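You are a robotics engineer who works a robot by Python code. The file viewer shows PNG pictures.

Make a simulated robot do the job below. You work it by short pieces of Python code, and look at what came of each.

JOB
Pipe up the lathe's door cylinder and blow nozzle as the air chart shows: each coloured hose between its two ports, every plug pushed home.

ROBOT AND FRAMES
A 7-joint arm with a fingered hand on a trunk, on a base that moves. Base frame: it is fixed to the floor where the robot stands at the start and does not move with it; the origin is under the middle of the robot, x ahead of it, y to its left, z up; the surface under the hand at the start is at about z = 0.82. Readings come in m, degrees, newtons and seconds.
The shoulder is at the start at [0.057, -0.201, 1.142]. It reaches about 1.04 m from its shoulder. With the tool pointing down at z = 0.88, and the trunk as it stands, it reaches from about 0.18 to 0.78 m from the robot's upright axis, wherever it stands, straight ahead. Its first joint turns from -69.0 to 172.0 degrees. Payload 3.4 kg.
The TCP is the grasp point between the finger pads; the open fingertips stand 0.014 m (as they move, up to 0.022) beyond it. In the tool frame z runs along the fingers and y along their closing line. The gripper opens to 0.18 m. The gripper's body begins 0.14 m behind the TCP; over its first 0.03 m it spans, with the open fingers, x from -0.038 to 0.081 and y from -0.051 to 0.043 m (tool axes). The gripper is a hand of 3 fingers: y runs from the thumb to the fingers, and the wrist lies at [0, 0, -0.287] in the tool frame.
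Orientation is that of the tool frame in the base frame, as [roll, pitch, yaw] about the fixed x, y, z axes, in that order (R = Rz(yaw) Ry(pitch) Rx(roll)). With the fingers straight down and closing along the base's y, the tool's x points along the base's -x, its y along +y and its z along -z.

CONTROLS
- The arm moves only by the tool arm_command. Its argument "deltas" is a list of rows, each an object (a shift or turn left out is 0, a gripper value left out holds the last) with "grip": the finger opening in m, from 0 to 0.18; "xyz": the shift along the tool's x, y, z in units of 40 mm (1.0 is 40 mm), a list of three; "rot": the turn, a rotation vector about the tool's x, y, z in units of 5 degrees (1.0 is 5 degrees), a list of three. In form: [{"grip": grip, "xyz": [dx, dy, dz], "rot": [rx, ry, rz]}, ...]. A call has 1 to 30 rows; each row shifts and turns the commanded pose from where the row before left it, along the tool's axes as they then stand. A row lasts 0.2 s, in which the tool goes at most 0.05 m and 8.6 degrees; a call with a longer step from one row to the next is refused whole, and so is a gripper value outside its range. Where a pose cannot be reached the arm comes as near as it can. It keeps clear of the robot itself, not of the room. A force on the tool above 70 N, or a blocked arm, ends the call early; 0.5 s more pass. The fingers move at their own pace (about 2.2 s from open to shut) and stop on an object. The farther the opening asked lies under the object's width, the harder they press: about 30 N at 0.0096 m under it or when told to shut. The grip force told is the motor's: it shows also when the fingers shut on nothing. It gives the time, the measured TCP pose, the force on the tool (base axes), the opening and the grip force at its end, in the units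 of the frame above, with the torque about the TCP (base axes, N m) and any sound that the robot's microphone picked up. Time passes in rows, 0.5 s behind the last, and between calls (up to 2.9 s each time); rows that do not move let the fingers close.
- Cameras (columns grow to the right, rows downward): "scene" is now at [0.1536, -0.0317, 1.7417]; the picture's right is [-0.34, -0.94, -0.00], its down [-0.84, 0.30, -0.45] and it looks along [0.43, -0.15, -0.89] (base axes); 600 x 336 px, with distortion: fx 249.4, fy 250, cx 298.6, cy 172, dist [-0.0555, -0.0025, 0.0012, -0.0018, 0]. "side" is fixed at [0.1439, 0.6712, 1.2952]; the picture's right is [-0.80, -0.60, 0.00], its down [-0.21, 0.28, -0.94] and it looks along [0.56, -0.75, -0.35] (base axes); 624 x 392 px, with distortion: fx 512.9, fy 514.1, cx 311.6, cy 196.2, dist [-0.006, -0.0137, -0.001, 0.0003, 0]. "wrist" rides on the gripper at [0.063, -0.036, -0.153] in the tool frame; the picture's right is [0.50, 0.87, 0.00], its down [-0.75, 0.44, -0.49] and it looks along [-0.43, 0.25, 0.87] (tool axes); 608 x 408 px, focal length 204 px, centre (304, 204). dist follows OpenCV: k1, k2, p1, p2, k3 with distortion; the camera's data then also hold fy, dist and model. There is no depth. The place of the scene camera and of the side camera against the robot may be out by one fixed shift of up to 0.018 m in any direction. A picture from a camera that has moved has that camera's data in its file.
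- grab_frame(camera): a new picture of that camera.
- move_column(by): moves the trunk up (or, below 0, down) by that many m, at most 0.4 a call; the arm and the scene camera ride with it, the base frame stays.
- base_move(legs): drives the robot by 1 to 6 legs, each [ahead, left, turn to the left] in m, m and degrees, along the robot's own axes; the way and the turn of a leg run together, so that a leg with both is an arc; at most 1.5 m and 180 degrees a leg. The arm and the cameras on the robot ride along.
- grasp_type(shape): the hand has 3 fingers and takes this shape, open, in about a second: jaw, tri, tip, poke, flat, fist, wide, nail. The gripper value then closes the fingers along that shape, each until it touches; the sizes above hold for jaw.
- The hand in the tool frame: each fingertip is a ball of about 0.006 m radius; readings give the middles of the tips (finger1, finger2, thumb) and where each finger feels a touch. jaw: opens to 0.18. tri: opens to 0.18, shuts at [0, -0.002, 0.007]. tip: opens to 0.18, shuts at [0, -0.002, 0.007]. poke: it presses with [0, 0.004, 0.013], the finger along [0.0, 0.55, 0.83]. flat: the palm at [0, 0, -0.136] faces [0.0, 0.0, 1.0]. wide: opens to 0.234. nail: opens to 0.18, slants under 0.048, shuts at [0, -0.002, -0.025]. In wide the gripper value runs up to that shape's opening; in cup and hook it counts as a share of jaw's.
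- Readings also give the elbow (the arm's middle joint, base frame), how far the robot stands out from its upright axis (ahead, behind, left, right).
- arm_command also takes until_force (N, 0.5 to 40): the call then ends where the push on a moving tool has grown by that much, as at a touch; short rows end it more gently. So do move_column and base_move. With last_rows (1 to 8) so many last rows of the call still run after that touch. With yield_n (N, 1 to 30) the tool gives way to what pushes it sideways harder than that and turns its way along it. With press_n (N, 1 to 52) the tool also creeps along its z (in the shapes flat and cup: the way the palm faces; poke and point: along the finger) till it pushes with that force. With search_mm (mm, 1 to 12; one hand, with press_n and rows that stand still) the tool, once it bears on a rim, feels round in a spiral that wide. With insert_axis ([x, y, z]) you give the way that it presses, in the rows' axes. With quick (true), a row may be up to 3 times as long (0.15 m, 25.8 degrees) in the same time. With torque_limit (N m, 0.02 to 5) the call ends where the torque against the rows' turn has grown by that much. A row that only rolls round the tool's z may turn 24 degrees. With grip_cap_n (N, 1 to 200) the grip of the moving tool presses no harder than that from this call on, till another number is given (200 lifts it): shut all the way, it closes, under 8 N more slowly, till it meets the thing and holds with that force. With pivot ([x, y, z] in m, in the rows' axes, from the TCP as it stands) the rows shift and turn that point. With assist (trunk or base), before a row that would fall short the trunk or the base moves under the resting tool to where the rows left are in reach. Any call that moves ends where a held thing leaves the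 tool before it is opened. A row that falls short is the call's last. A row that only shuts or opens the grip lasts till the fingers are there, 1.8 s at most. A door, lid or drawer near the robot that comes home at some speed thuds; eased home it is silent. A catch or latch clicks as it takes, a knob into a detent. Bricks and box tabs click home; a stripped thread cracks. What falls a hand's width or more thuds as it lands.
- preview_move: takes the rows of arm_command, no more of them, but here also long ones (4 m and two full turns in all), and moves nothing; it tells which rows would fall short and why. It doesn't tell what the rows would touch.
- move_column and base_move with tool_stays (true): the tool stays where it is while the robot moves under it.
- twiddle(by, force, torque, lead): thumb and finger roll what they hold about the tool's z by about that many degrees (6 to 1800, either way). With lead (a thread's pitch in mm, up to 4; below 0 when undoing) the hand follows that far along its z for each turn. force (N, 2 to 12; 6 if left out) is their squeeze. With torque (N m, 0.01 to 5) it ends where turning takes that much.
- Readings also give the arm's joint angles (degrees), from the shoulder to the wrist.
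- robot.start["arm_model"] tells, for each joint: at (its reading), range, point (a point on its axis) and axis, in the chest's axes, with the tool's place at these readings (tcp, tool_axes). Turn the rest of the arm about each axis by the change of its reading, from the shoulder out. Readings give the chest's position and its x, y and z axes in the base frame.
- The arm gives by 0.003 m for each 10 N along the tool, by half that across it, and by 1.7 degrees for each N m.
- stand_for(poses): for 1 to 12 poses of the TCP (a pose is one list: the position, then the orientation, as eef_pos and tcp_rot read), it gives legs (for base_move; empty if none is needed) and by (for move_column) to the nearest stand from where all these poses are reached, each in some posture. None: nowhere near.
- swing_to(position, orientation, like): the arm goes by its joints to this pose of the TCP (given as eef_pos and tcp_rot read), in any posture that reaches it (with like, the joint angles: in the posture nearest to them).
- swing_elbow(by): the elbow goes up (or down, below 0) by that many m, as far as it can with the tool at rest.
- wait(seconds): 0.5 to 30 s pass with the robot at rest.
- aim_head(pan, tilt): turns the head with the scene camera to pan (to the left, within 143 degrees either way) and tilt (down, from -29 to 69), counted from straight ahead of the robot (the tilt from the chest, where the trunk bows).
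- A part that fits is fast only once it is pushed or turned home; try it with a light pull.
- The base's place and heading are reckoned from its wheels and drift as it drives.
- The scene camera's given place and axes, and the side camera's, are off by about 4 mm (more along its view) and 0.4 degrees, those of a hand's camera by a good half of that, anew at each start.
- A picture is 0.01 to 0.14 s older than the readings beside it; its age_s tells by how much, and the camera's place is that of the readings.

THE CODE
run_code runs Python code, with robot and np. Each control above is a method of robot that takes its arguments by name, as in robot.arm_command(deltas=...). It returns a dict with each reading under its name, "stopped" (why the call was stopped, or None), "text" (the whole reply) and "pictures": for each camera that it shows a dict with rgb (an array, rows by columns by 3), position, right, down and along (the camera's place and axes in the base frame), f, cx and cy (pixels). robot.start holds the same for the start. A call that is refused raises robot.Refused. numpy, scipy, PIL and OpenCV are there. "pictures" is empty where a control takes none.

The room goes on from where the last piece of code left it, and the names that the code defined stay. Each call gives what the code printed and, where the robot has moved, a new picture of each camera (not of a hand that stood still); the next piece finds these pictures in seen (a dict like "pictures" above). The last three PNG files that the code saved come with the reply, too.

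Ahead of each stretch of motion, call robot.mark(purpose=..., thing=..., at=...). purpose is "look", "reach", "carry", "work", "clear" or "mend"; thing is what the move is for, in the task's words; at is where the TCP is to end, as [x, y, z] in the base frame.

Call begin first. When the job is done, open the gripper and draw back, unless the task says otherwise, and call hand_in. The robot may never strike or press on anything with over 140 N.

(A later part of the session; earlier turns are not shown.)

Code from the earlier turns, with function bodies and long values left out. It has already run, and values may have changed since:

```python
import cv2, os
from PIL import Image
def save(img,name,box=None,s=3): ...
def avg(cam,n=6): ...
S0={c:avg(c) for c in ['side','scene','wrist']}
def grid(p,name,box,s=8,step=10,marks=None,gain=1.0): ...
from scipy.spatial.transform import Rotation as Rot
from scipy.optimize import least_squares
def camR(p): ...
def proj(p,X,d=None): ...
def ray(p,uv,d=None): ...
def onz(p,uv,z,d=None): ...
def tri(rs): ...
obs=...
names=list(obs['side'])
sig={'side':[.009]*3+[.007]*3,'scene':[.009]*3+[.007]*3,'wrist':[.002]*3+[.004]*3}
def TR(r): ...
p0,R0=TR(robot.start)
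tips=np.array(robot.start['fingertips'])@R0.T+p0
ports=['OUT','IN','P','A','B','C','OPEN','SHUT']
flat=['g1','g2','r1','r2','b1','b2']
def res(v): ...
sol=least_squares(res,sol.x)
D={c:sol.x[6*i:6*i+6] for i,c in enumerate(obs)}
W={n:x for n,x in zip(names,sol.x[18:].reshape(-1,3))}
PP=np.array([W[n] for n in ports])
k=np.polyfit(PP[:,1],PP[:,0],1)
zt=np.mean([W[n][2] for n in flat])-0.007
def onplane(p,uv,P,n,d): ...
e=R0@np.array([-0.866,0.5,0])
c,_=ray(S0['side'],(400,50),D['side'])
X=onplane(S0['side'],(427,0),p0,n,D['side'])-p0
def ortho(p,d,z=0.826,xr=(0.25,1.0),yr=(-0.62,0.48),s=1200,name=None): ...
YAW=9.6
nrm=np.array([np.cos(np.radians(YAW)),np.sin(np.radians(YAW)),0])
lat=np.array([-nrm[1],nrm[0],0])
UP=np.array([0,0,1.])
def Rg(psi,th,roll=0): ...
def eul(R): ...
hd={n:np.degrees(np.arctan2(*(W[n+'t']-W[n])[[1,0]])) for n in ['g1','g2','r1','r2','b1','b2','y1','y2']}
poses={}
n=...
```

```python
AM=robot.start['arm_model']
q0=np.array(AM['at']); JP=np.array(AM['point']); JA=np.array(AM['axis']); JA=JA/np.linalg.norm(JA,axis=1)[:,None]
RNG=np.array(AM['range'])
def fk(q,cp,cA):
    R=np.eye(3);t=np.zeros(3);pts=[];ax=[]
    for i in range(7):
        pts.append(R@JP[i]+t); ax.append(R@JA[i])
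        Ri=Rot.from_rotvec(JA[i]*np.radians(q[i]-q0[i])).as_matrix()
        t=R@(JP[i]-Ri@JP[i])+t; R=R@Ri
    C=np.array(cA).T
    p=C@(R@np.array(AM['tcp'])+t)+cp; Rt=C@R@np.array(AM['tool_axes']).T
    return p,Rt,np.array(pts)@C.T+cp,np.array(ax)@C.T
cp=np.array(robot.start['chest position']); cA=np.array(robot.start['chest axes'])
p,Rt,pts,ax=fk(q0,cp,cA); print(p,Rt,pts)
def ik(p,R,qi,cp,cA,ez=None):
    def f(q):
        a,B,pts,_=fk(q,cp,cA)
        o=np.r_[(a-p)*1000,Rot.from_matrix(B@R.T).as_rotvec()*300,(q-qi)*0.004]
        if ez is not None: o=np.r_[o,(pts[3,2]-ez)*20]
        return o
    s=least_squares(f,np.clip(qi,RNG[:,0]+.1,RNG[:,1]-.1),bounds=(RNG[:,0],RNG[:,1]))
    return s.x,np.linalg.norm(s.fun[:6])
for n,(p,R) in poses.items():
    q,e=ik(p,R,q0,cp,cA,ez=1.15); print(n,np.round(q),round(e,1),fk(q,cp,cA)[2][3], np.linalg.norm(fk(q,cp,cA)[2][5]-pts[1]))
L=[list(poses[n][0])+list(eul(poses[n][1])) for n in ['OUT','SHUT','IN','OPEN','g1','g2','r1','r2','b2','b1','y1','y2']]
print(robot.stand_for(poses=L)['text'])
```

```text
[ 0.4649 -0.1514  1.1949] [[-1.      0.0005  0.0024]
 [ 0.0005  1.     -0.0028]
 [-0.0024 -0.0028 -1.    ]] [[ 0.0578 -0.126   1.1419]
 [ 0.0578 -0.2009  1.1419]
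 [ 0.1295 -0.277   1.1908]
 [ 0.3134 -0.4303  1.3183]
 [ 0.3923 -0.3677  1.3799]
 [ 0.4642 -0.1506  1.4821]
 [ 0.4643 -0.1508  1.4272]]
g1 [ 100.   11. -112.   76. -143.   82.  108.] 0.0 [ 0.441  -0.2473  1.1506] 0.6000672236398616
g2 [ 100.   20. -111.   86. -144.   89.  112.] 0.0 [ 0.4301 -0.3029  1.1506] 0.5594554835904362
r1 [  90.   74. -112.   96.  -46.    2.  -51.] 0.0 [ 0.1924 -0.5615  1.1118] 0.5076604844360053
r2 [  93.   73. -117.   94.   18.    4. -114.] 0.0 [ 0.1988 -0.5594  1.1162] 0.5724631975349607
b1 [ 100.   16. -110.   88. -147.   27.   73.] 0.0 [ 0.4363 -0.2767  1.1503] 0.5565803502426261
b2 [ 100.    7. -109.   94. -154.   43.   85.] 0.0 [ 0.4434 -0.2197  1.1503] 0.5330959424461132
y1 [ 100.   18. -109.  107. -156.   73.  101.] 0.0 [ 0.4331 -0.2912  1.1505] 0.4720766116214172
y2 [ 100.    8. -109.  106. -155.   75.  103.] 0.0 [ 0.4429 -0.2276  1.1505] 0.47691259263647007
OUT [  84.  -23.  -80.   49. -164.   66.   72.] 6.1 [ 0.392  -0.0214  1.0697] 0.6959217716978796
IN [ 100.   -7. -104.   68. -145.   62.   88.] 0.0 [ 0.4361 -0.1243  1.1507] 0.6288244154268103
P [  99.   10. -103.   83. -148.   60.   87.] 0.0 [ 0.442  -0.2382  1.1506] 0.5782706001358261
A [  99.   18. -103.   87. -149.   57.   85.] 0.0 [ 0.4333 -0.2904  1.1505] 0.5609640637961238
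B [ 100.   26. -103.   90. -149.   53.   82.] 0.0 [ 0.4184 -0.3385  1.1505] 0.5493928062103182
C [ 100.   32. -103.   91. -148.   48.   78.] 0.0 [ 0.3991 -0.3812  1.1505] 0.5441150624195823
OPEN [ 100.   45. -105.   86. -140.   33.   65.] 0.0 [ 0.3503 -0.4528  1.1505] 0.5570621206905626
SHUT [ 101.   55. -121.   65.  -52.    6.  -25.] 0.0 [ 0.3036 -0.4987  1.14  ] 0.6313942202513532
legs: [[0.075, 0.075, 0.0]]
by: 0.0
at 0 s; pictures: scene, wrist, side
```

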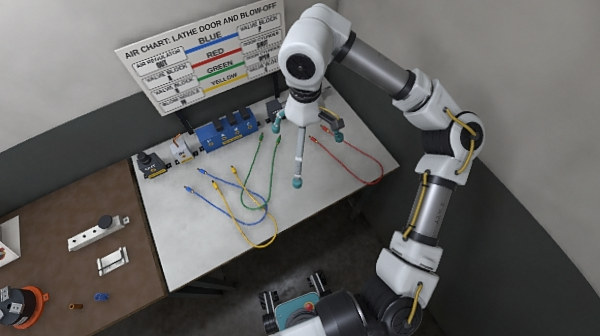

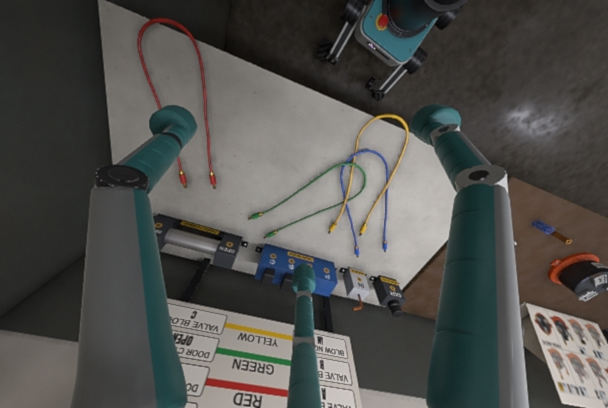

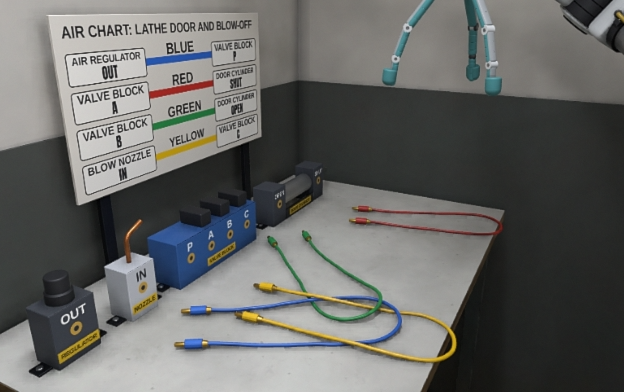

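```python
grid(S0['scene'],'a.png',(150,170,420,336),s=6,step=20,gain=2.2)
for uv in [(262,292),(268,322),(318,271),(325,295),(222,292),(350,218)]:
    print(uv,onz(S0['scene'],uv,0.03,D['scene']))
def scan(dx,dy,dz,ez):
    c2=cp+np.array([dx,dy,dz]); qi=np.array([100,20,-105,90,-140,60,90.])
    print('stand',dx,dy,dz,ez)
    for n in ['g1','g2','y1','b1','b2','OUT','IN','C','OPEN','SHUT','r2','r1']:
        p,R=poses[n]; q,e=ik(p,R,qi,c2,cA,ez=ez); print('  ',n,np.round(q),round(e,1),fk(q,c2,cA)[2][3])
scan(0.05,0.12,0,1.05)
scan(0.075,0.075,0,1.05)
```

```text
(262, 292) [0.2487 0.1786 0.03  ]
(268, 322) [0.0764 0.1919 0.03  ]
(318, 271) [ 0.2456 -0.198   0.03  ]
(325, 295) [ 0.0981 -0.1869  0.03  ]
(222, 292) [0.3321 0.417  0.03  ]
(350, 218) [ 0.4959 -0.5422  0.03  ]
stand 0.05 0.12 0 1.05
   g1 [  80.   36.  -83.   99. -164.   91.   91.] 0.0 [ 0.425  -0.2813  1.0506]
   g2 [  78.   44.  -81.  106. -164.   95.   94.] 0.0 [ 0.392  -0.3259  1.0507]
   y1 [  89.   42.  -99.  126. -164.   74.   90.] 0.2 [ 0.4112 -0.3149  1.094 ]
   b1 [  80.   40.  -86.  104. -140.   33.   42.] 0.0 [ 0.4096 -0.3038  1.0508]
   b2 [  82.   32.  -90.  115. -156.   50.   64.] 0.0 [ 0.44   -0.2552  1.0505]
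   OUT [  83.   -2.  -83.   84. -163.   80.   77.] 0.0 [ 0.4799 -0.0329  1.0505]
   IN [  82.   16.  -82.   98. -161.   77.   75.] 0.0 [ 0.4751 -0.1573  1.0505]
   C [  74.   53.  -70.  103. -147.   49.   53.] 0.0 [ 0.3467 -0.3703  1.051 ]
   OPEN [  67.   62.  -62.   91. -128.   34.   28.] 0.0 [ 0.2918 -0.4081  1.0515]
   SHUT [ 121.   54. -147.   68. -164.  -10.   99.] 8.4 [ 0.3376 -0.3823  1.2156]
   r2 [ 122.   70. -147.   76. -164.  -27.   78.] 21.5 [ 0.2515 -0.4373  1.1795]
   r1 [ 127.   77. -147.   94. -164.  -12.   73.] 30.9 [ 0.2113 -0.4519  1.1694]
stand 0.075 0.075 0 1.05
   g1 [  81.   31.  -85.  102. -163.   97.   95.] 0.0 [ 0.4657 -0.2989  1.0506]
   g2 [  80.   39.  -84.  109. -163.  102.   98.] 0.0 [ 0.4366 -0.346   1.0506]
   y1 [  90.   34. -100.  127. -164.   82.   94.] 0.1 [ 0.4663 -0.3147  1.0948]
   b1 [  81.   35.  -88.  108. -148.   39.   52.] 0.0 [ 0.4544 -0.3192  1.0506]
   b2 [  83.   25.  -92.  115. -159.   56.   69.] 0.0 [ 0.4845 -0.2564  1.0504]
   OUT [  83.   -9.  -84.   80. -164.   83.   79.] 0.0 [ 0.4971 -0.0336  1.0533]
   IN [  83.   10.  -83.   97. -162.   81.   78.] 0.0 [ 0.5063 -0.1607  1.0505]
   C [  75.   50.  -73.  109. -152.   56.   60.] 0.0 [ 0.388  -0.401   1.0509]
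   OPEN [  67.   62.  -63.  100. -138.   40.   40.] 0.0 [ 0.3201 -0.4512  1.0514]
   SHUT [ 125.   57. -147.   80. -164.   -0.   97.] 11.4 [ 0.3412 -0.4405  1.2236]
   r2 [ 125.   75. -147.   88. -164.  -18.   74.] 29.4 [ 0.249  -0.4928  1.1732]
   r1 [ 128.   80. -147.  105. -164.   -2.   71.] 31.1 [ 0.2176 -0.5021  1.1619]
at 0 s; pictures: a.png
```

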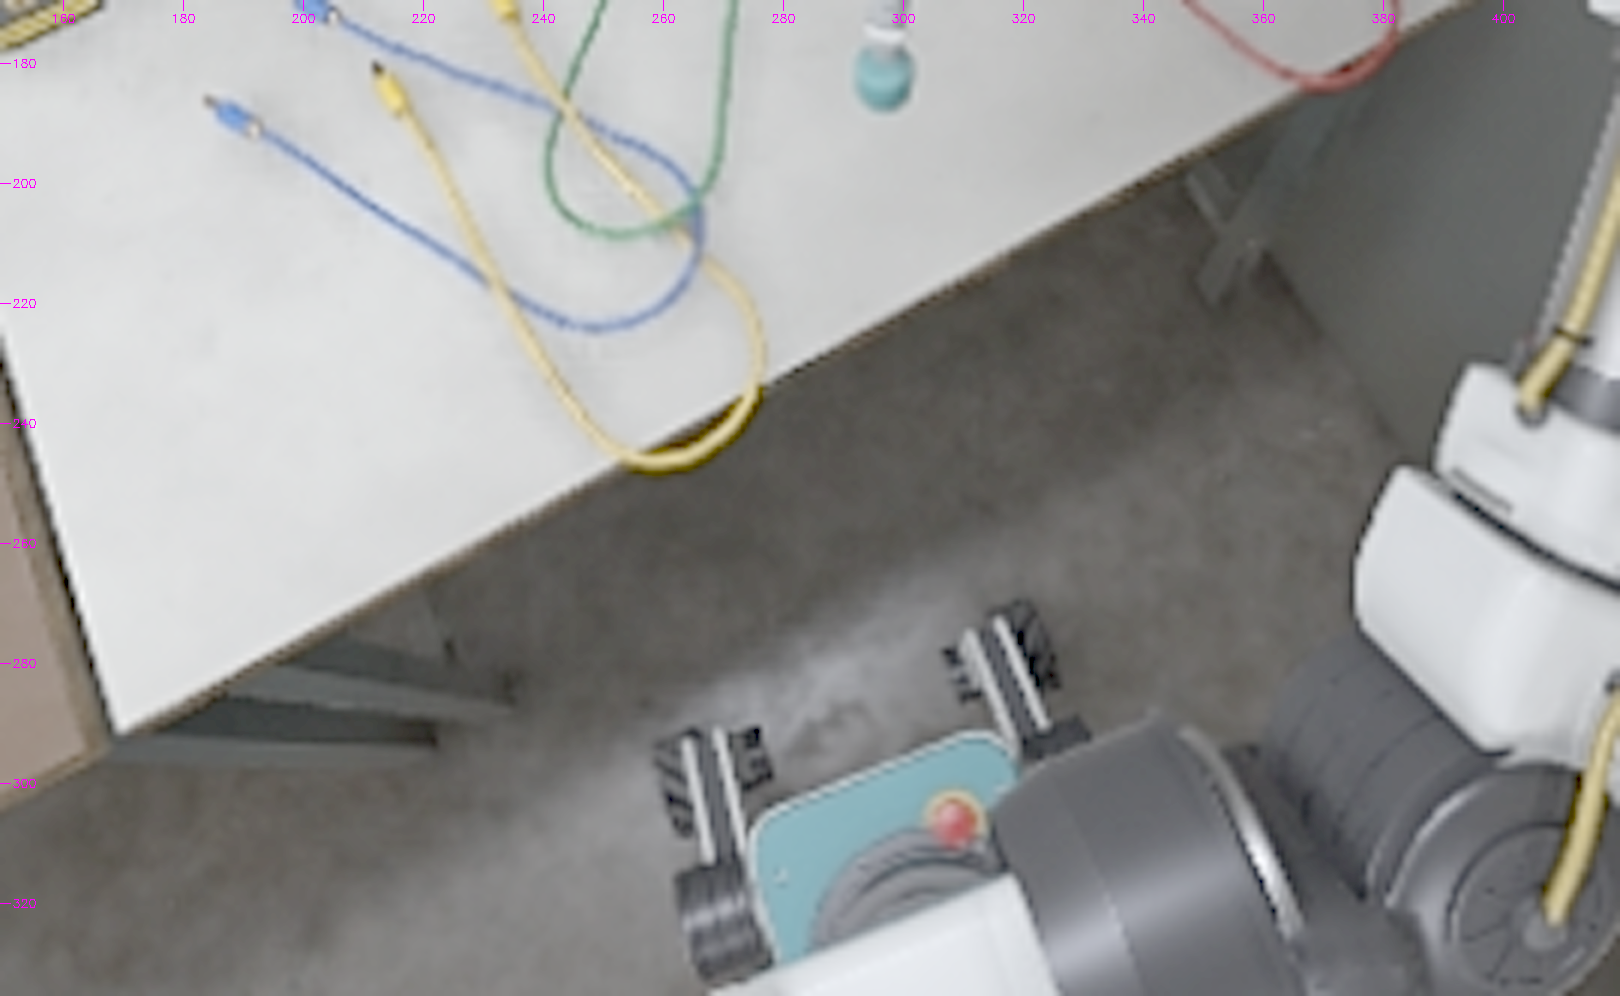

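```python
import time
def rodr(a,t):
    K=np.array([[0,-a[2],a[1]],[a[2],0,-a[0]],[-a[1],a[0],0]]); return np.eye(3)+np.sin(t)*K+(1-np.cos(t))*K@K
TCP0=np.array(AM['tcp']); TA0=np.array(AM['tool_axes']).T
def fk(q,cp,cA):
    R=np.eye(3);t=np.zeros(3);pts=[];ax=[]
    for i in range(7):
        pts.append(R@JP[i]+t); ax.append(R@JA[i])
        Ri=rodr(JA[i],np.radians(q[i]-q0[i])); t=R@(JP[i]-Ri@JP[i])+t; R=R@Ri
    C=np.array(cA).T
    return C@(R@TCP0+t)+cp,C@R@TA0,np.array(pts)@C.T+cp,np.array(ax)@C.T
def walld(P): return (P-np.array([0.47,-0.60,0]))@lat
def best(p,R,c2,A2,qi):
    def f(q):
        a,B,pts,_=fk(q,c2,A2)
        m=np.minimum(q-RNG[:,0],RNG[:,1]-q)
        return np.r_[(a-p)*2000,Rot.from_matrix(B@R.T).as_rotvec()*600,np.maximum(25-m,0)*.1,max(30-abs(q[5]),0)*.1,max(1.02-pts[3,2],0)*30,max(0.17-walld(pts[3]),0)*40]
    s=least_squares(f,qi,max_nfev=25,method='lm' )
    s=least_squares(f,s.x,max_nfev=300,method='lm')
    return s.x,2*s.cost
for n in hd: poses[n]=(W[n]+[0,0,0.008],Rg(hd[n],62))
for n in ports: poses[n]=(W[n]-nrm*0.02+[0,0,0.008],Rg(YAW,62))
t0=time.time()
for dx,dy,h in [(0,0,0),(0,0.09,0),(0.05,0.08,0),(0.0,0.08,10),(0,0.06,20),(-0.04,0.1,15),(0.05,0.05,10)]:
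    Z=rodr(UP,np.radians(h)); c2=Z@cp+[dx,dy,0]; A2=cA@Z.T
    out=[]
    for n in ['g1','g2','y1','b1','OUT','IN','OPEN','SHUT','r2','r1']:
        qi=np.array([100,20,-105,90,-140,60,90.]) if n not in('SHUT','r1','r2') else np.array([70,60,-70,80,-70,25,-30.])
        q,c=best(*poses[n],c2,A2,qi); out.append('%s %.1f'%(n,c))
    print(dx,dy,h,out,round(time.time()-t0))
```

```text
0 0 0 ['g1 0.0', 'g2 0.0', 'y1 2.1', 'b1 0.2', 'OUT 9.1', 'IN 1.4', 'OPEN 0.5', 'SHUT 1.3', 'r2 6.1', 'r1 6.5'] 1
0 0.09 0 ['g1 0.1', 'g2 0.2', 'y1 4.8', 'b1 0.0', 'OUT 2.6', 'IN 0.2', 'OPEN 0.0', 'SHUT 0.0', 'r2 0.0', 'r1 0.4'] 2
0.05 0.08 0 ['g1 0.1', 'g2 0.2', 'y1 4.9', 'b1 0.4', 'OUT 2.9', 'IN 0.3', 'OPEN 0.0', 'SHUT 0.1', 'r2 0.0', 'r1 0.5'] 4
0.0 0.08 10 ['g1 0.3', 'g2 0.4', 'y1 5.5', 'b1 0.1', 'OUT 0.4', 'IN 0.2', 'OPEN 0.0', 'SHUT 0.0', 'r2 0.0', 'r1 15.5'] 5
0 0.06 20 ['g1 0.5', 'g2 0.7', 'y1 6.5', 'b1 0.5', 'OUT 0.0', 'IN 0.4', 'OPEN 0.0', 'SHUT 62.5', 'r2 0.0', 'r1 0.0'] 8
-0.04 0.1 15 ['g1 0.4', 'g2 0.7', 'y1 6.1', 'b1 0.0', 'OUT 0.0', 'IN 0.4', 'OPEN 0.0', 'SHUT 0.0', 'r2 0.0', 'r1 5.1'] 10
0.05 0.05 10 ['g1 0.2', 'g2 0.4', 'y1 5.0', 'b1 1.5', 'OUT 1.0', 'IN 0.1', 'OPEN 0.1', 'SHUT 0.4', 'r2 7.5', 'r1 0.0'] 12
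at 0 s; pictures: none, as the robot has not moved
```

```python
from scipy.spatial.transform import Slerp
from scipy.interpolate import PchipInterpolator
last=robot.start
LOG=[]
def cur(): return TR(last)
def rows_from(ps,Rs,gs=None):
    rows=[]
    for i in range(1,len(ps)):
        r={'xyz':[float(v) for v in Rs[i-1].T@(ps[i]-ps[i-1])/0.04],'rot':[float(v) for v in np.degrees(Rot.from_matrix(Rs[i-1].T@Rs[i]).as_rotvec())/5]}
        if gs is not None and gs[i] is not None: r['grip']=float(gs[i])
        rows.append(r)
    return rows
def path(wps,step=0.035,rstep=6.5,grip=None,start=None,nmin=2):
    # smooth path through waypoints [(p,R),...], eased at both ends
    p,R=start if start is not None else cur()
    Ps=[p]+[np.array(w[0],float) for w in wps]; Rs=[R]+[w[1] for w in wps]
    seg=[max(np.linalg.norm(Ps[i+1]-Ps[i])/step,np.degrees(Rot.from_matrix(Rs[i].T@Rs[i+1]).magnitude())/rstep,1e-3) for i in range(len(Ps)-1)]
    T=np.r_[0,np.cumsum(seg)]; n=max(int(np.ceil(T[-1]))+1,nmin)
    w=np.ones(n); 
    if n>=3: w[0]=0.55; w[-1]=0.45
    t=np.r_[0,np.cumsum(w)]/w.sum()*T[-1]; t[-1]=T[-1]
    pp=PchipInterpolator(T,np.array(Ps))(t); RR=Slerp(T,Rot.from_matrix(np.array(Rs)))(t).as_matrix()
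    gs=None
    if grip is not None: gs=[None]+[grip]*n
    return rows_from(pp,RR,gs)
def show(r):
    print(r['text']); 
def run(rows,quiet=False,**k):
    global last
    r=robot.arm_command(deltas=rows,**k); last=r; LOG.append(r)
    if not quiet: show(r)
    return r
RB=0.0065; RP=0.00725; TH=62
def pinch_tool(w=None):
    r=(RB+RP)/0.866 if w is None else w/2+0.006
    return np.array([0,r/2,0.007])
def fwd(psi): return np.array([np.cos(np.radians(psi)),np.sin(np.radians(psi)),0])
def grasp_pose(c,psi,back=0.006,th=TH):
    R=Rg(psi,th); return np.array(c)-back*fwd(psi)-R@pinch_tool(),R
pg,Rgr=grasp_pose(W['g1'],-31)
hov=pg-0.025*fwd(-31)+[0,0,0.045]
rows=path([(hov,Rgr)],grip=0.036)
print(len(rows),hov); print(robot.preview_move(deltas=rows)['text'])
```

```text
14 [ 0.7747 -0.0692  0.885 ]
every row is in reach
fingertips at the last pose, as now bent (base frame): [[0.718, -0.131, 0.841], [0.803, 0.012, 0.841], [0.818, -0.094, 0.969]]
at 0 s; pictures: scene, wrist, side
```

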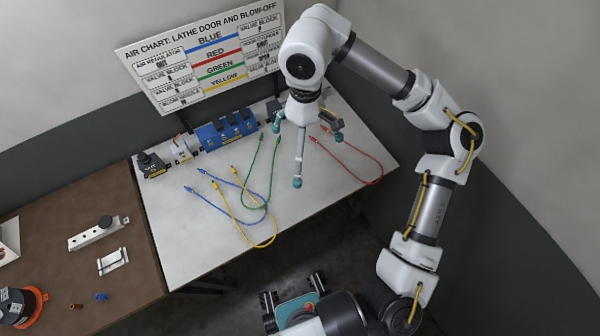

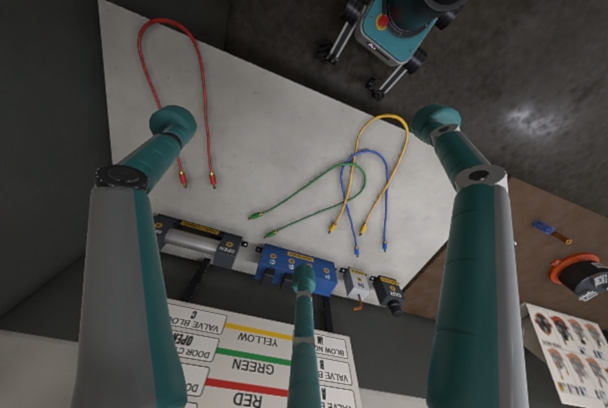

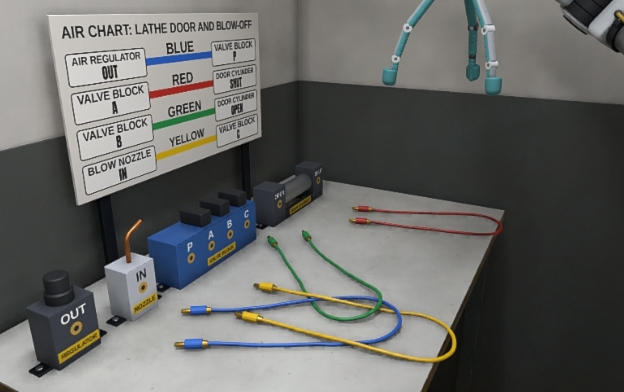

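```python
hov=pg-0.05*fwd(-31)+[0,0,0.038]
robot.mark(purpose='reach',thing='green hose, plug for valve block B',at=[float(v) for v in pg])
p,R=cur()
mid=(p+hov)/2+[0,0,0.02]; Rm=Slerp([0,1],Rot.from_matrix([R,Rgr]))(0.55).as_matrix()
r=run(path([(mid,Rm),(hov,Rgr)],grip=0.04))
print(hov,eul(Rgr))
```

```text
clock: 4.3
eef_pos: [0.752, -0.0554, 0.8783]
tcp_rot: [-118.1, 0.1, -121.1]
ft_force: [0.1, 0.5, 0.2]
torque: [0.0, 0.0, 0.0]
width: 0.0391
finger_force: 0.0
shape: jaw
fingertips: [[0.0227, 0.0133, 0.008], [-0.0226, 0.0128, 0.008], [-0.0005, -0.0261, 0.0076]]
joint angles: [112.6, 1.9, -125.4, 82.2, -127.6, 83.8, 121.4]
elbow: [0.4315, -0.1892, 1.2344]
joints allow a turn about the tool's z of: [70.0, -300.0]
trunk travel left (down, up): [-0.25, 0.292]
robot x, y, heading: [0.0003, 0.0025, -0.1]
stands out: [0.78, 0.255, 0.238, 0.277]
chest position: [0.0399, -0.0015, 1.1503]
chest axes: [[0.9927, 0.0003, -0.1208], [0.0, 1.0, 0.0017], [0.1208, -0.0017, 0.9927]]
head pan, tilt: [-19.9, 62.7]
[ 0.7533 -0.0563  0.878 ] [-118.    0. -121.]
at 4 s; pictures: scene, wrist, side
```

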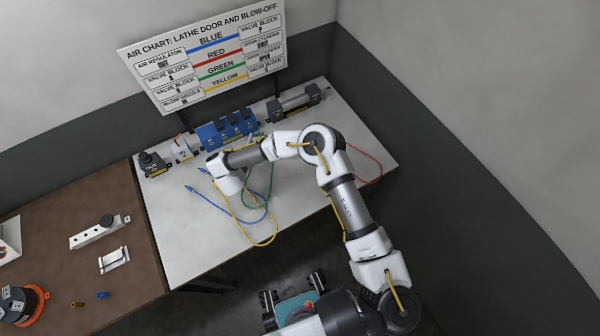

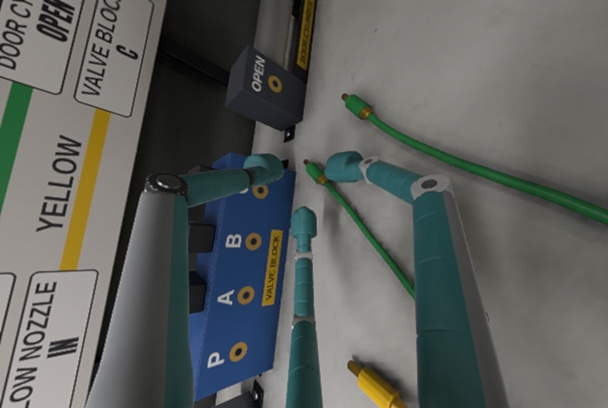

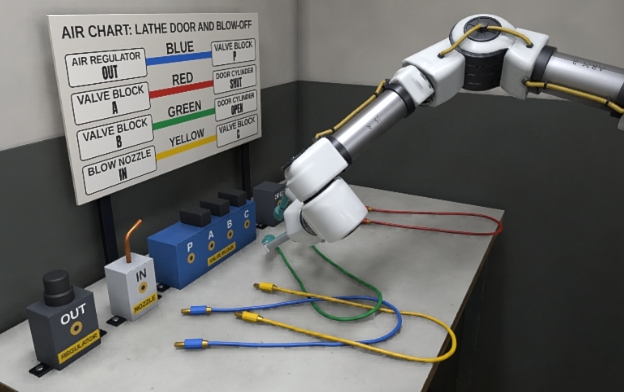

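```python
W1=avg('wrist',4); print(W1['position'],W1['right'])
mk=proj(W1,[W[n] for n in ['P','A','B','C','OPEN','g1','g1t','g2','g2t','y1','y1t']],D['wrist']); print(mk)
grid(W1,'a.png',(230,60,400,230),s=9,marks=mk,gain=1.4)
grid(W1,'b.png',(210,220,420,408),s=7,marks=mk,gain=1.4)
```

```text
[ 0.6188 -0.0498  0.9823] [-0.6065 -0.2171 -0.7649]
[[239.956  347.4611]
 [247.7059 291.2957]
 [255.1397 238.1017]
 [262.1964 187.8093]
 [276.5779  83.1174]
 [315.4744 169.3486]
 [306.0184 158.8432]
 [355.8226 102.7557]
 [343.5005  94.1002]
 [374.816  380.0217]
 [348.972  356.9527]]
at 4 s; pictures: a.png, b.png
```

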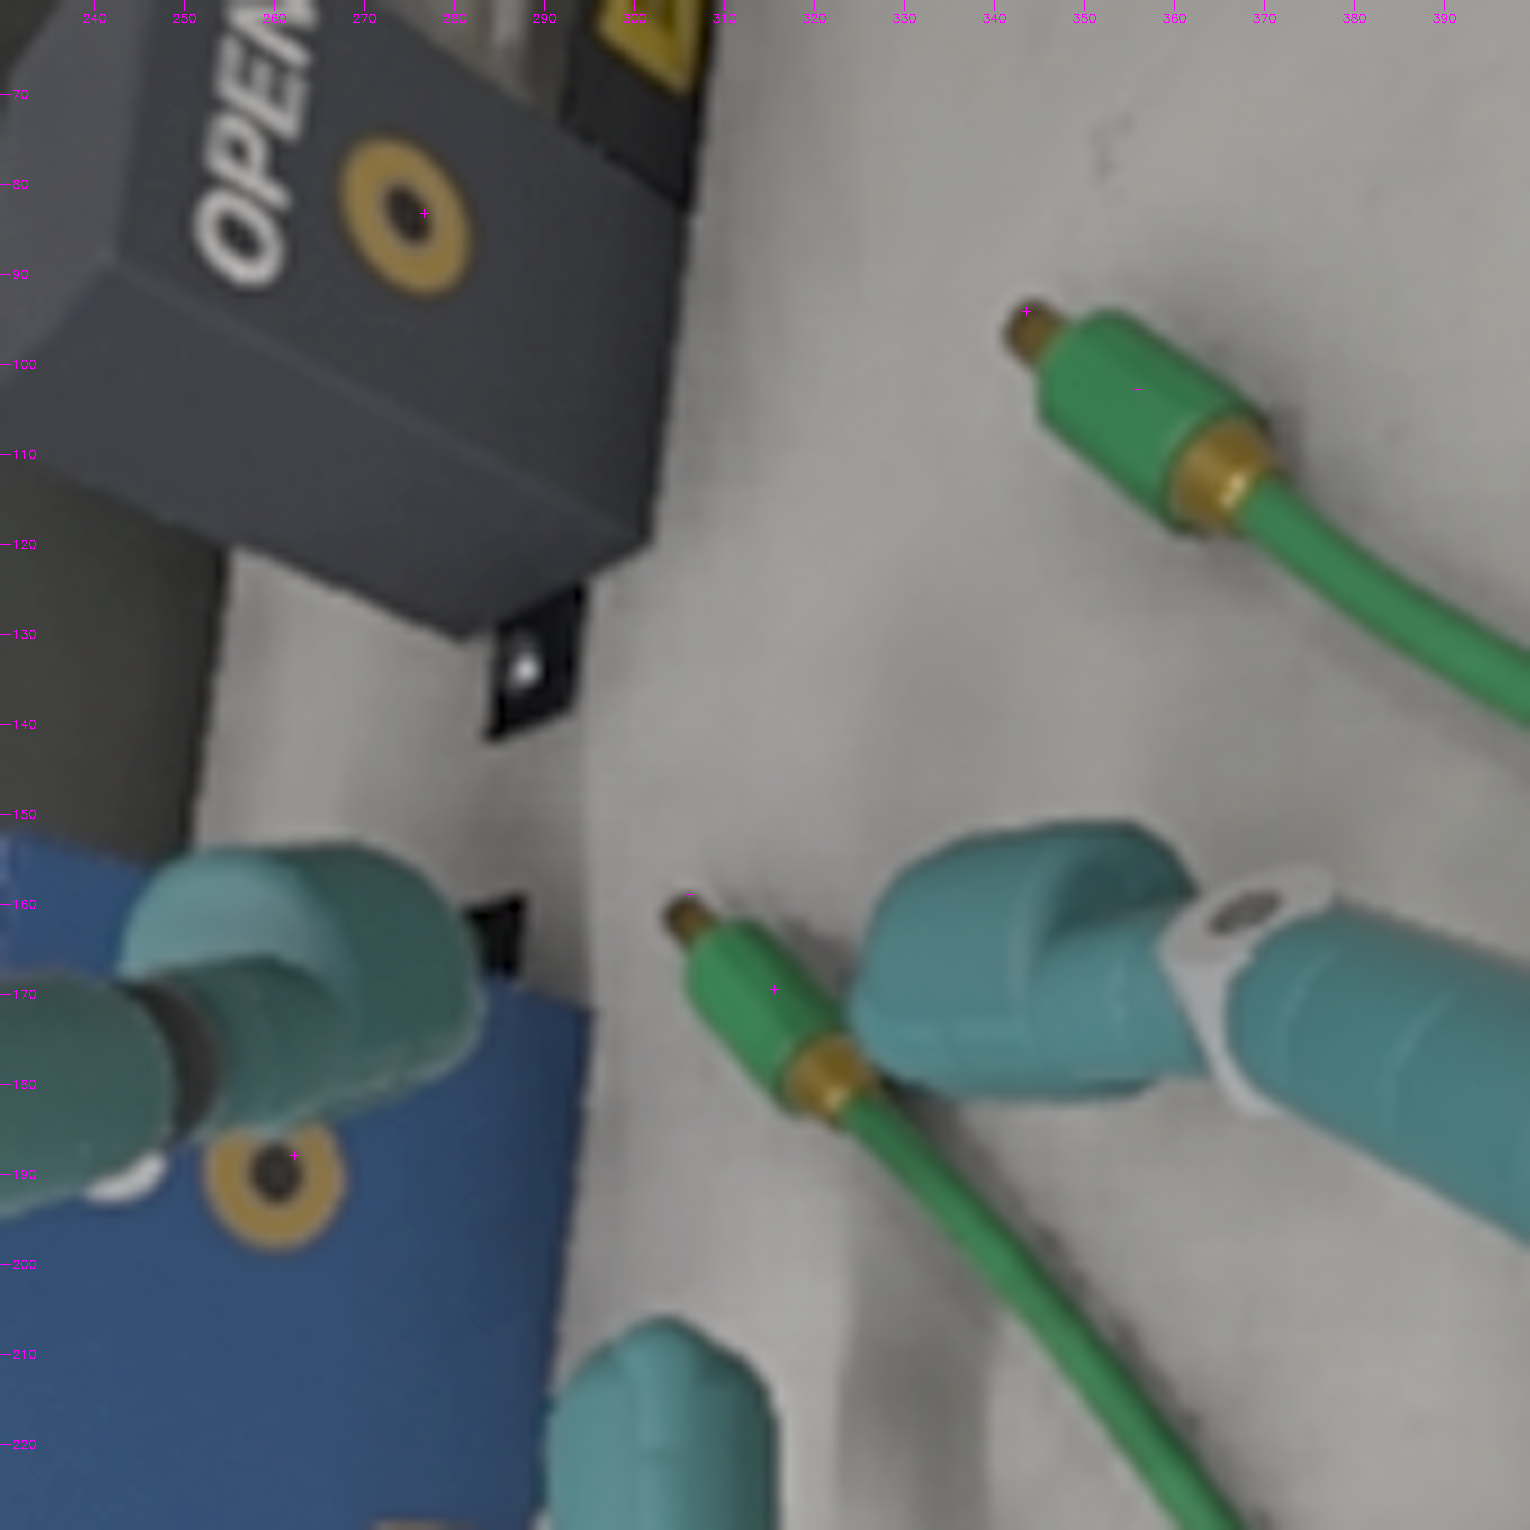

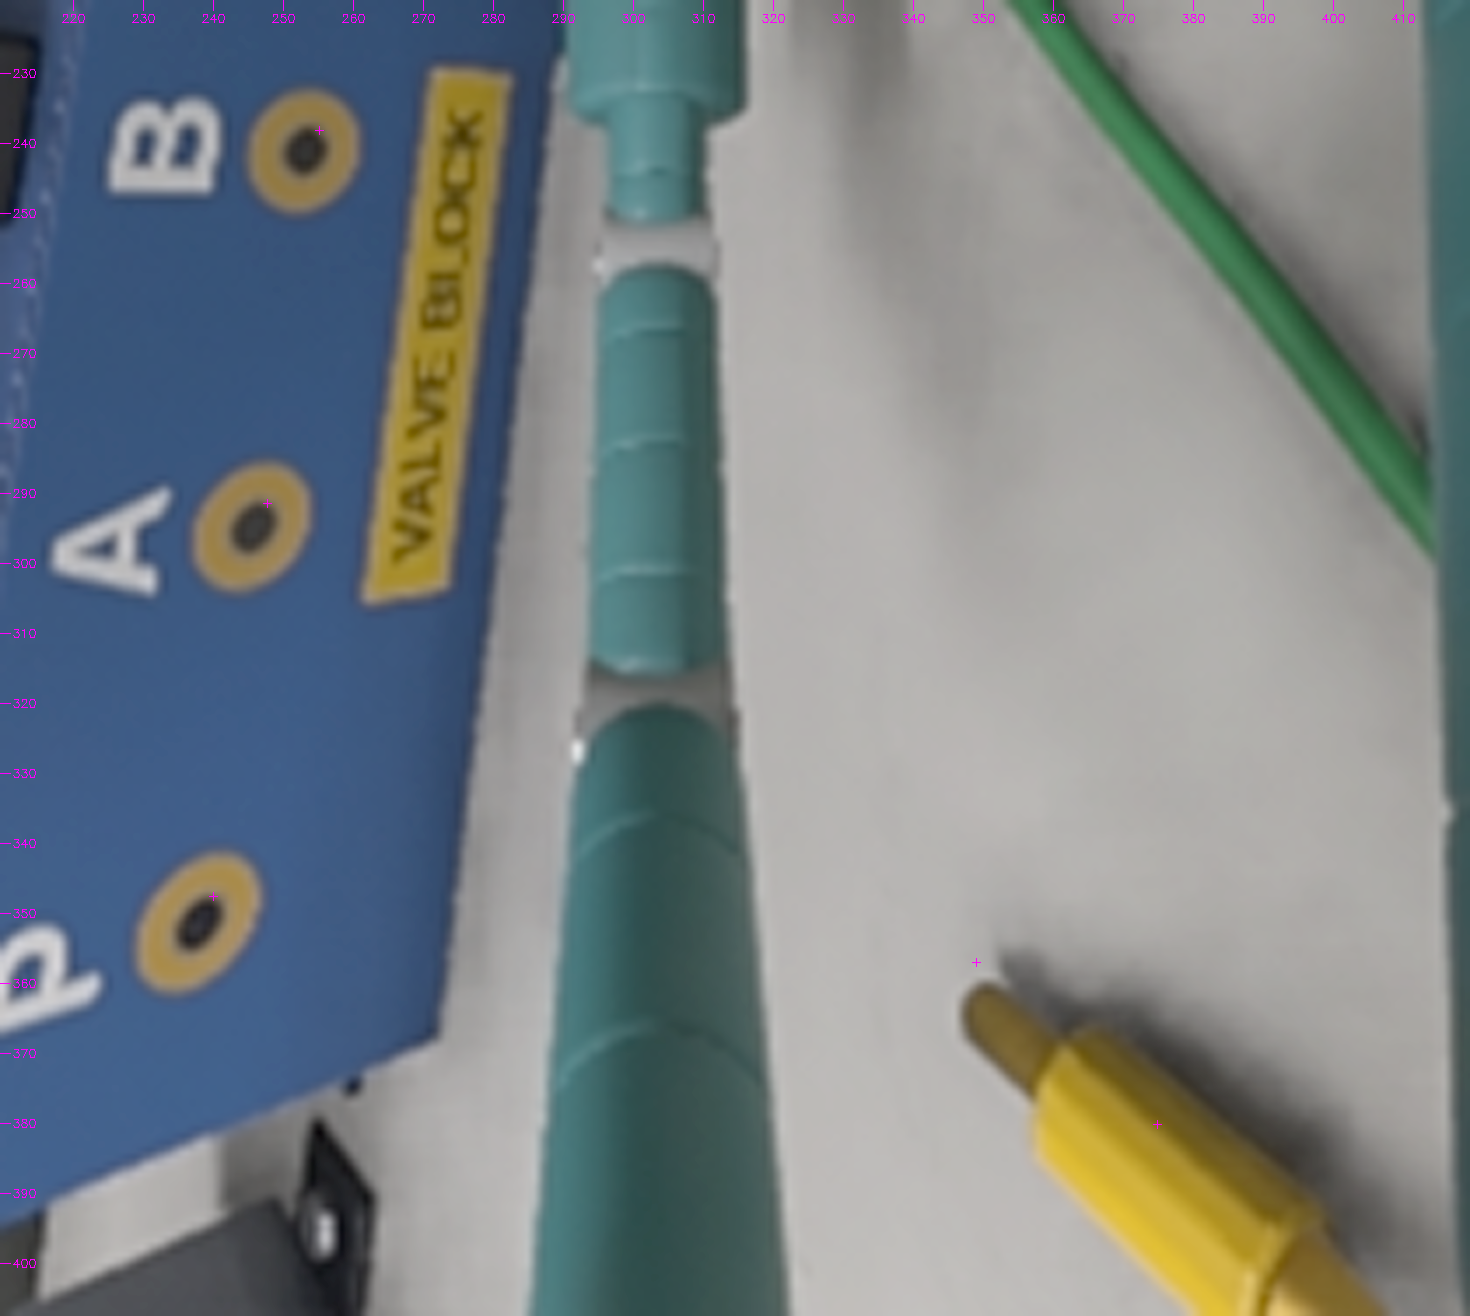

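```python
from scipy.ndimage import gaussian_filter
def rays_grid(p,U,V,d):
    K=np.array([[p['f'],0,p['cx']],[0,p.get('fy',p['f']),p['cy']],[0,0,1]],float)
    Dd=np.array(p['dist'],float) if 'dist' in p else np.zeros(5)
    xy=cv2.undistortPoints(np.stack([U.ravel(),V.ravel()],1)[:,None,:].astype(float),K,Dd)[:,0]
    v=np.c_[xy,np.ones(len(xy))]@Rot.from_rotvec(d[3:6]).as_matrix().T@camR(p)
    c=np.array(p['position'])+camR(p).T@d[:3]
    return c,v/np.linalg.norm(v,axis=1)[:,None]
def ringfit(p,X,d,uv0=None,RO=0.0098,RI=0.0036,fitr=False,ss=3,search=4):
    uvp=proj(p,X,d)[0]
    if uv0 is not None:
        X=onplane(p,uv0,X,nrm,d); uvp=np.array(uv0)
    ang=np.linspace(0,6.28,16); cir=proj(p,X+0.016*(np.outer(np.cos(ang),lat)+np.outer(np.sin(ang),UP)),d)
    x0,y0=np.floor(cir.min(0)).astype(int)-1; x1,y1=np.ceil(cir.max(0)).astype(int)+2
    H,Wd=p['rgb'].shape[:2]
    x0=max(x0,0);y0=max(y0,0);x1=min(x1,Wd);y1=min(y1,H)
    U,V=np.meshgrid((np.arange((x1-x0)*ss)+.5)/ss-.5+x0,(np.arange((y1-y0)*ss)+.5)/ss-.5+y0)
    c,v=rays_grid(p,U,V,d); Q=c+v*(((X-c)@nrm)/(v@nrm))[:,None]-X
    a=(Q@lat).reshape(U.shape); b=(Q@UP).reshape(U.shape)
    img=p['rgb'][y0:y1,x0:x1].astype(float)
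    dn=lambda M: M.reshape(y1-y0,ss,x1-x0,ss).mean((1,3))
    px=np.linalg.norm(X-c)/p['f']/ss
    def f(t,m):
        ro,ri=(t[2]/1000,t[3]/1000) if fitr else (RO,RI)
        r=np.hypot(a-t[0]/1000,b-t[1]/1000)
        A=[dn(gaussian_filter(1/(1+np.exp(np.clip((r-q)/(0.4*px),-40,40))),0.55*ss)) for q in (ro,ri)]
        A=np.stack([np.ones(m.sum()),A[0][m],A[1][m]],1); co=np.linalg.lstsq(A,img[m],rcond=None)[0]
        return (A@co-img[m]).ravel()
    t=np.array([0,0,RO*1000,RI*1000][:4 if fitr else 2],float)
    if search:
        bestc=1e18
        for i in np.arange(-search,search+.1,2):
            for j in np.arange(-search,search+.1,2):
                m=np.hypot(dn(a)-i/1000,dn(b)-j/1000)<0.012; tt=t.copy(); tt[:2]=i,j
                e=np.mean(f(tt,m)**2)/np.mean(np.var(img[m],axis=0))
                if e<bestc: bestc=e;tb=tt
        t=tb
    for it in range(2):
        m=np.hypot(dn(a)-t[0]/1000,dn(b)-t[1]/1000)<0.0122
        s=least_squares(f,t,args=(m,),loss='soft_l1',f_scale=6,diff_step=None,x_scale=1.0); t=s.x
    Xn=X+lat*t[0]/1000+UP*t[1]/1000
    return proj(p,Xn,d)[0],t,np.sqrt(np.mean(s.fun**2))
VIEWS={'side':dict(p=S0['side'],cam='side',o={}),'scene':dict(p=S0['scene'],cam='scene',o={}),'w0':dict(p=S0['wrist'],cam='wrist',o={}),'w1':dict(p=W1,cam='wrist',o={})}
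for vn,c in [('side','side'),('scene','scene'),('w0','wrist')]:
    for n in ports:
        if n in obs[c]:
            uv,t,e=ringfit(S0[c],W[n],D[c],uv0=obs[c][n],search=0); VIEWS[vn]['o'][n]=uv; print(vn,n,uv,uv-obs[c][n],round(e,1))
for n in ['P','A','B','C','OPEN']:
    uv,t,e=ringfit(W1,W[n],D['wrist'],fitr=True); VIEWS['w1']['o'][n]=uv; print(n,uv,t,e)
```

```text
side OUT [ 75.8721 327.7089] [-0.0279  0.1089] 7.2
side IN [142.635  287.0471] [0.035  0.1471] 4.6
side P [190.7444 257.5956] [0.1444 0.1956] 5.5
side A [211.1565 245.1344] [0.1565 0.1344] 6.1
side B [229.7292 233.796 ] [0.1292 0.046 ] 5.5
side C [246.4933 223.5485] [-0.0067  0.0485] 6.0
side OPEN [279.3014 203.5008] [0.2014 0.1008] 5.7
side SHUT [317.9391 179.8713] [0.1891 0.1213] 5.0
scene OUT [152.8092 169.6257] [0.0092 0.0257] 9.2
scene IN [183.5355 155.8732] [0.2355 0.2732] 3.4
scene P [210.507  143.5484] [ 0.107  -0.0516] 6.7
scene A [223.7846 137.9369] [-0.0154  0.1369] 11.6
scene B [236.8594 132.1043] [0.0594 0.1043] 4.9
scene C [249.3418 126.5785] [0.0418 0.0785] 4.9
w0 OUT [392.1518 287.847 ] [0.1518 0.147 ] 4.9
w0 IN [358.8466 278.7697] [0.0466 0.0697] 3.2
w0 P [326.0826 270.0517] [0.0826 0.2517] 4.1
w0 B [291.1047 260.629 ] [0.1047 0.129 ] 3.7
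w0 C [272.8022 255.6713] [0.1022 0.1713] 2.8
w0 OPEN [229.1658 243.9616] [-0.0342  0.1616] 2.6
w0 SHUT [157.4701 224.7016] [-0.5299  0.2016] 10.3
P [238.0047 351.3299] [3.5488 1.6834 9.8222 3.8643] 5.702646393155183
A [245.7472 294.8   ] [3.6323 1.8014 9.854  3.9787] 4.780128003320669
B [253.1287 241.1072] [3.5608 2.0017 9.893  3.9363] 3.9544893005667143
C [260.1841 190.0467] [3.1666 2.1912 9.6848 3.9059] 9.979181296180014
OPEN [274.7185  83.5099] [1.9231 2.4587 9.8899 3.8994] 3.414525671951075
at 4 s; pictures: none, as the robot has not moved
```

```python
CAMS=['side','scene','wrist']
HANDOBS=[]  # (picture, reading, finger index, direction in picture, coordinate of the silhouette)
p1,R1=cur()
tw=np.array(last['fingertips'])@R1.T+p1
print(proj(W1,tw,D['wrist']))
def ba(verbose=True):
    global D,W,YAW,nrm,lat
    extra=[n for n in names if n not in ports and not n.endswith('t')]
    def unpack(v):
        a=np.radians(v[18]); n_=np.array([np.cos(a),np.sin(a),0]); l_=np.array([-n_[1],n_[0],0])
        Pw={n:n_*(v[19]+v[29+i])+l_*v[21+i]+UP*(v[20]+v[37+i]) for i,n in enumerate(ports)}
        for i,n in enumerate(extra): Pw[n]=v[45+3*i:48+3*i]
        return {c:v[6*i:6*i+6] for i,c in enumerate(CAMS)},Pw
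    def f(v):
        Dd,Pw=unpack(v); out=[]
        for c in CAMS: out+=list(Dd[c]/np.array(sig[c]))
        out+=list(v[29:37]/0.0003)+list(v[37:45]/0.0002)
        for vn,V in VIEWS.items():
            for n,uv in V['o'].items():
                out+=list((proj(V['p'],Pw[n],Dd[V['cam']])[0]-uv)/V.get('s',0.15 if vn in('side','scene','w0') else 0.3))
        for c in CAMS:
            for n in extra: out+=list((proj(S0[c],Pw[n],Dd[c])[0]+0.0-np.array(obs[c][n])-0.1)/0.4)
        z=np.array([Pw[n][2] for n in flat]); out+=list((z-z.mean())/0.0005)
        uv=proj(W1,tw,Dd['wrist'])
        out+=[(uv[1,0]-303.2)/0.4,((uv[0,0]+uv[2,0])/2-303.55)/0.6]
        return np.array(out)
    v=np.r_[np.concatenate([D[c] for c in CAMS]),YAW,np.mean([W[n]@nrm for n in ports]),W['P'][2],[W[n]@lat for n in ports],np.zeros(16),np.concatenate([W[n] for n in extra])]
    s=least_squares(f,v,x_scale=1e-3,loss='soft_l1',f_scale=2); D,Pw=unpack(s.x); W.update(Pw); YAW=s.x[18]
    nrm=fwd(YAW); lat=np.array([-nrm[1],nrm[0],0])
    if verbose:
        print('rms',np.sqrt(np.mean(s.fun**2)),'yaw',YAW); print(D)
        for n in Pw: print(n,Pw[n])
        for vn,V in VIEWS.items(): print(vn,{n:list(np.round(proj(V['p'],W[n],D[V['cam']])[0]-uv,2)) for n,uv in V['o'].items()})
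ba()
# plug model: profile (s along the axis from the body's middle, radius)
LB=0.013; LPIN=0.015
def profile(): return [(LB+LPIN,0.0022),(LB+LPIN-0.0015,0.0033),(LB,0.0033),(LB,RP),(-LB,RP),(-LB,0.0058),(-LB-0.008,0.0035)]
def overlay(p,d,plugs,name,box,s=10,gain=1.4,marks=None):
    grid(p,name,box,s=s,gain=gain,marks=marks); im=np.array(Image.open(name)); x0,y0=max(int(box[0]),0),max(int(box[1]),0)
    for c,a in plugs:
        a=a/np.linalg.norm(a); u=np.cross(a,UP);u/=np.linalg.norm(u);w=np.cross(a,u); t=np.linspace(0,2*np.pi,40)
        cs=[proj(p,c+a*q+r*(np.outer(np.cos(t),u)+np.outer(np.sin(t),w)),d) for q,r in profile()]
        cs=[((k-[x0,y0]+.5)*s).astype(np.int32) for k in cs]
        for idx in [(0,1,2),(3,4),(5,6)]:
            h=cv2.convexHull(np.concatenate([cs[i] for i in idx])); cv2.polylines(im,[h],True,(255,0,255),1,cv2.LINE_AA)
    Image.fromarray(im).save(name)
overlay(W1,D['wrist'],[(W['g1'],fwd(-31)),(W['g2'],fwd(-35))],'a.png',(290,80,390,200),s=12)
overlay(S0['side'],D['side'],[(W['b1'],fwd(42)),(W['b2'],fwd(40)),(W['y1'],fwd(9)),(W['y2'],fwd(15))],'b.png',(160,270,290,360),s=12)
```

```text
[[332.2388 173.9763]
 [304.2372 213.9842]
 [276.8441 174.525 ]]
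rms 0.4516742516630052 yaw 9.556819304547458
{'side': array([ 0.0076, -0.0008, -0.0019,  0.0055,  0.0052, -0.0067]), 'scene': array([-0.0005,  0.0087, -0.0117, -0.0012,  0.0002, -0.0012]), 'wrist': array([ 0.0005, -0.0018,  0.0016, -0.0008,  0.0001, -0.0004])}
OUT [0.7707 0.3726 0.8725]
IN [0.7921 0.245  0.8724]
P [0.8121 0.1272 0.8724]
A [0.8219 0.0684 0.8724]
B [0.8319 0.0092 0.8724]
C [ 0.8418 -0.0497  0.8724]
OPEN [ 0.8642 -0.1832  0.8725]
SHUT [ 0.8976 -0.3815  0.8724]
g1 [ 0.8015 -0.0842  0.8313]
g2 [ 0.7626 -0.1533  0.8313]
r1 [ 0.712  -0.2987  0.8313]
r2 [ 0.7492 -0.3688  0.8314]
b1 [0.7223 0.1938 0.8313]
b2 [0.6585 0.2592 0.8314]
y1 [0.6831 0.0689 0.8317]
y2 [0.6404 0.1556 0.8314]
side {'OUT': [np.float64(-0.03), np.float64(0.05)], 'IN': [np.float64(0.04), np.float64(-0.02)], 'P': [np.float64(0.01), np.float64(-0.01)], 'A': [np.float64(0.04), np.float64(0.0)], 'B': [np.float64(0.01), np.float64(-0.0)], 'C': [np.float64(0.0), np.float64(0.01)], 'OPEN': [np.float64(-0.02), np.float64(-0.0)], 'SHUT': [np.float64(0.01), np.float64(-0.0)]}
scene {'OUT': [np.float64(0.07), np.float64(-0.02)], 'IN': [np.float64(-0.15), np.float64(-0.02)], 'P': [np.float64(0.05), np.float64(0.14)], 'A': [np.float64(-0.03), np.float64(-0.08)], 'B': [np.float64(-0.1), np.float64(0.01)], 'C': [np.float64(0.08), np.float64(-0.03)]}
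w0 {'OUT': [np.float64(-0.05), np.float64(-0.06)], 'IN': [np.float64(-0.03), np.float64(0.04)], 'P': [np.float64(-0.0), np.float64(-0.0)], 'B': [np.float64(0.06), np.float64(0.02)], 'C': [np.float64(0.07), np.float64(0.06)], 'OPEN': [np.float64(-0.04), np.float64(0.02)], 'SHUT': [np.float64(0.0), np.float64(0.02)]}
w1 {'P': [np.float64(-0.14), np.float64(0.0)], 'A': [np.float64(-0.03), np.float64(0.05)], 'B': [np.float64(0.03), np.float64(-0.17)], 'C': [np.float64(0.02), np.float64(-0.04)], 'OPEN': [np.float64(0.16), np.float64(0.07)]}
at 4 s; pictures: a.png, b.png
```

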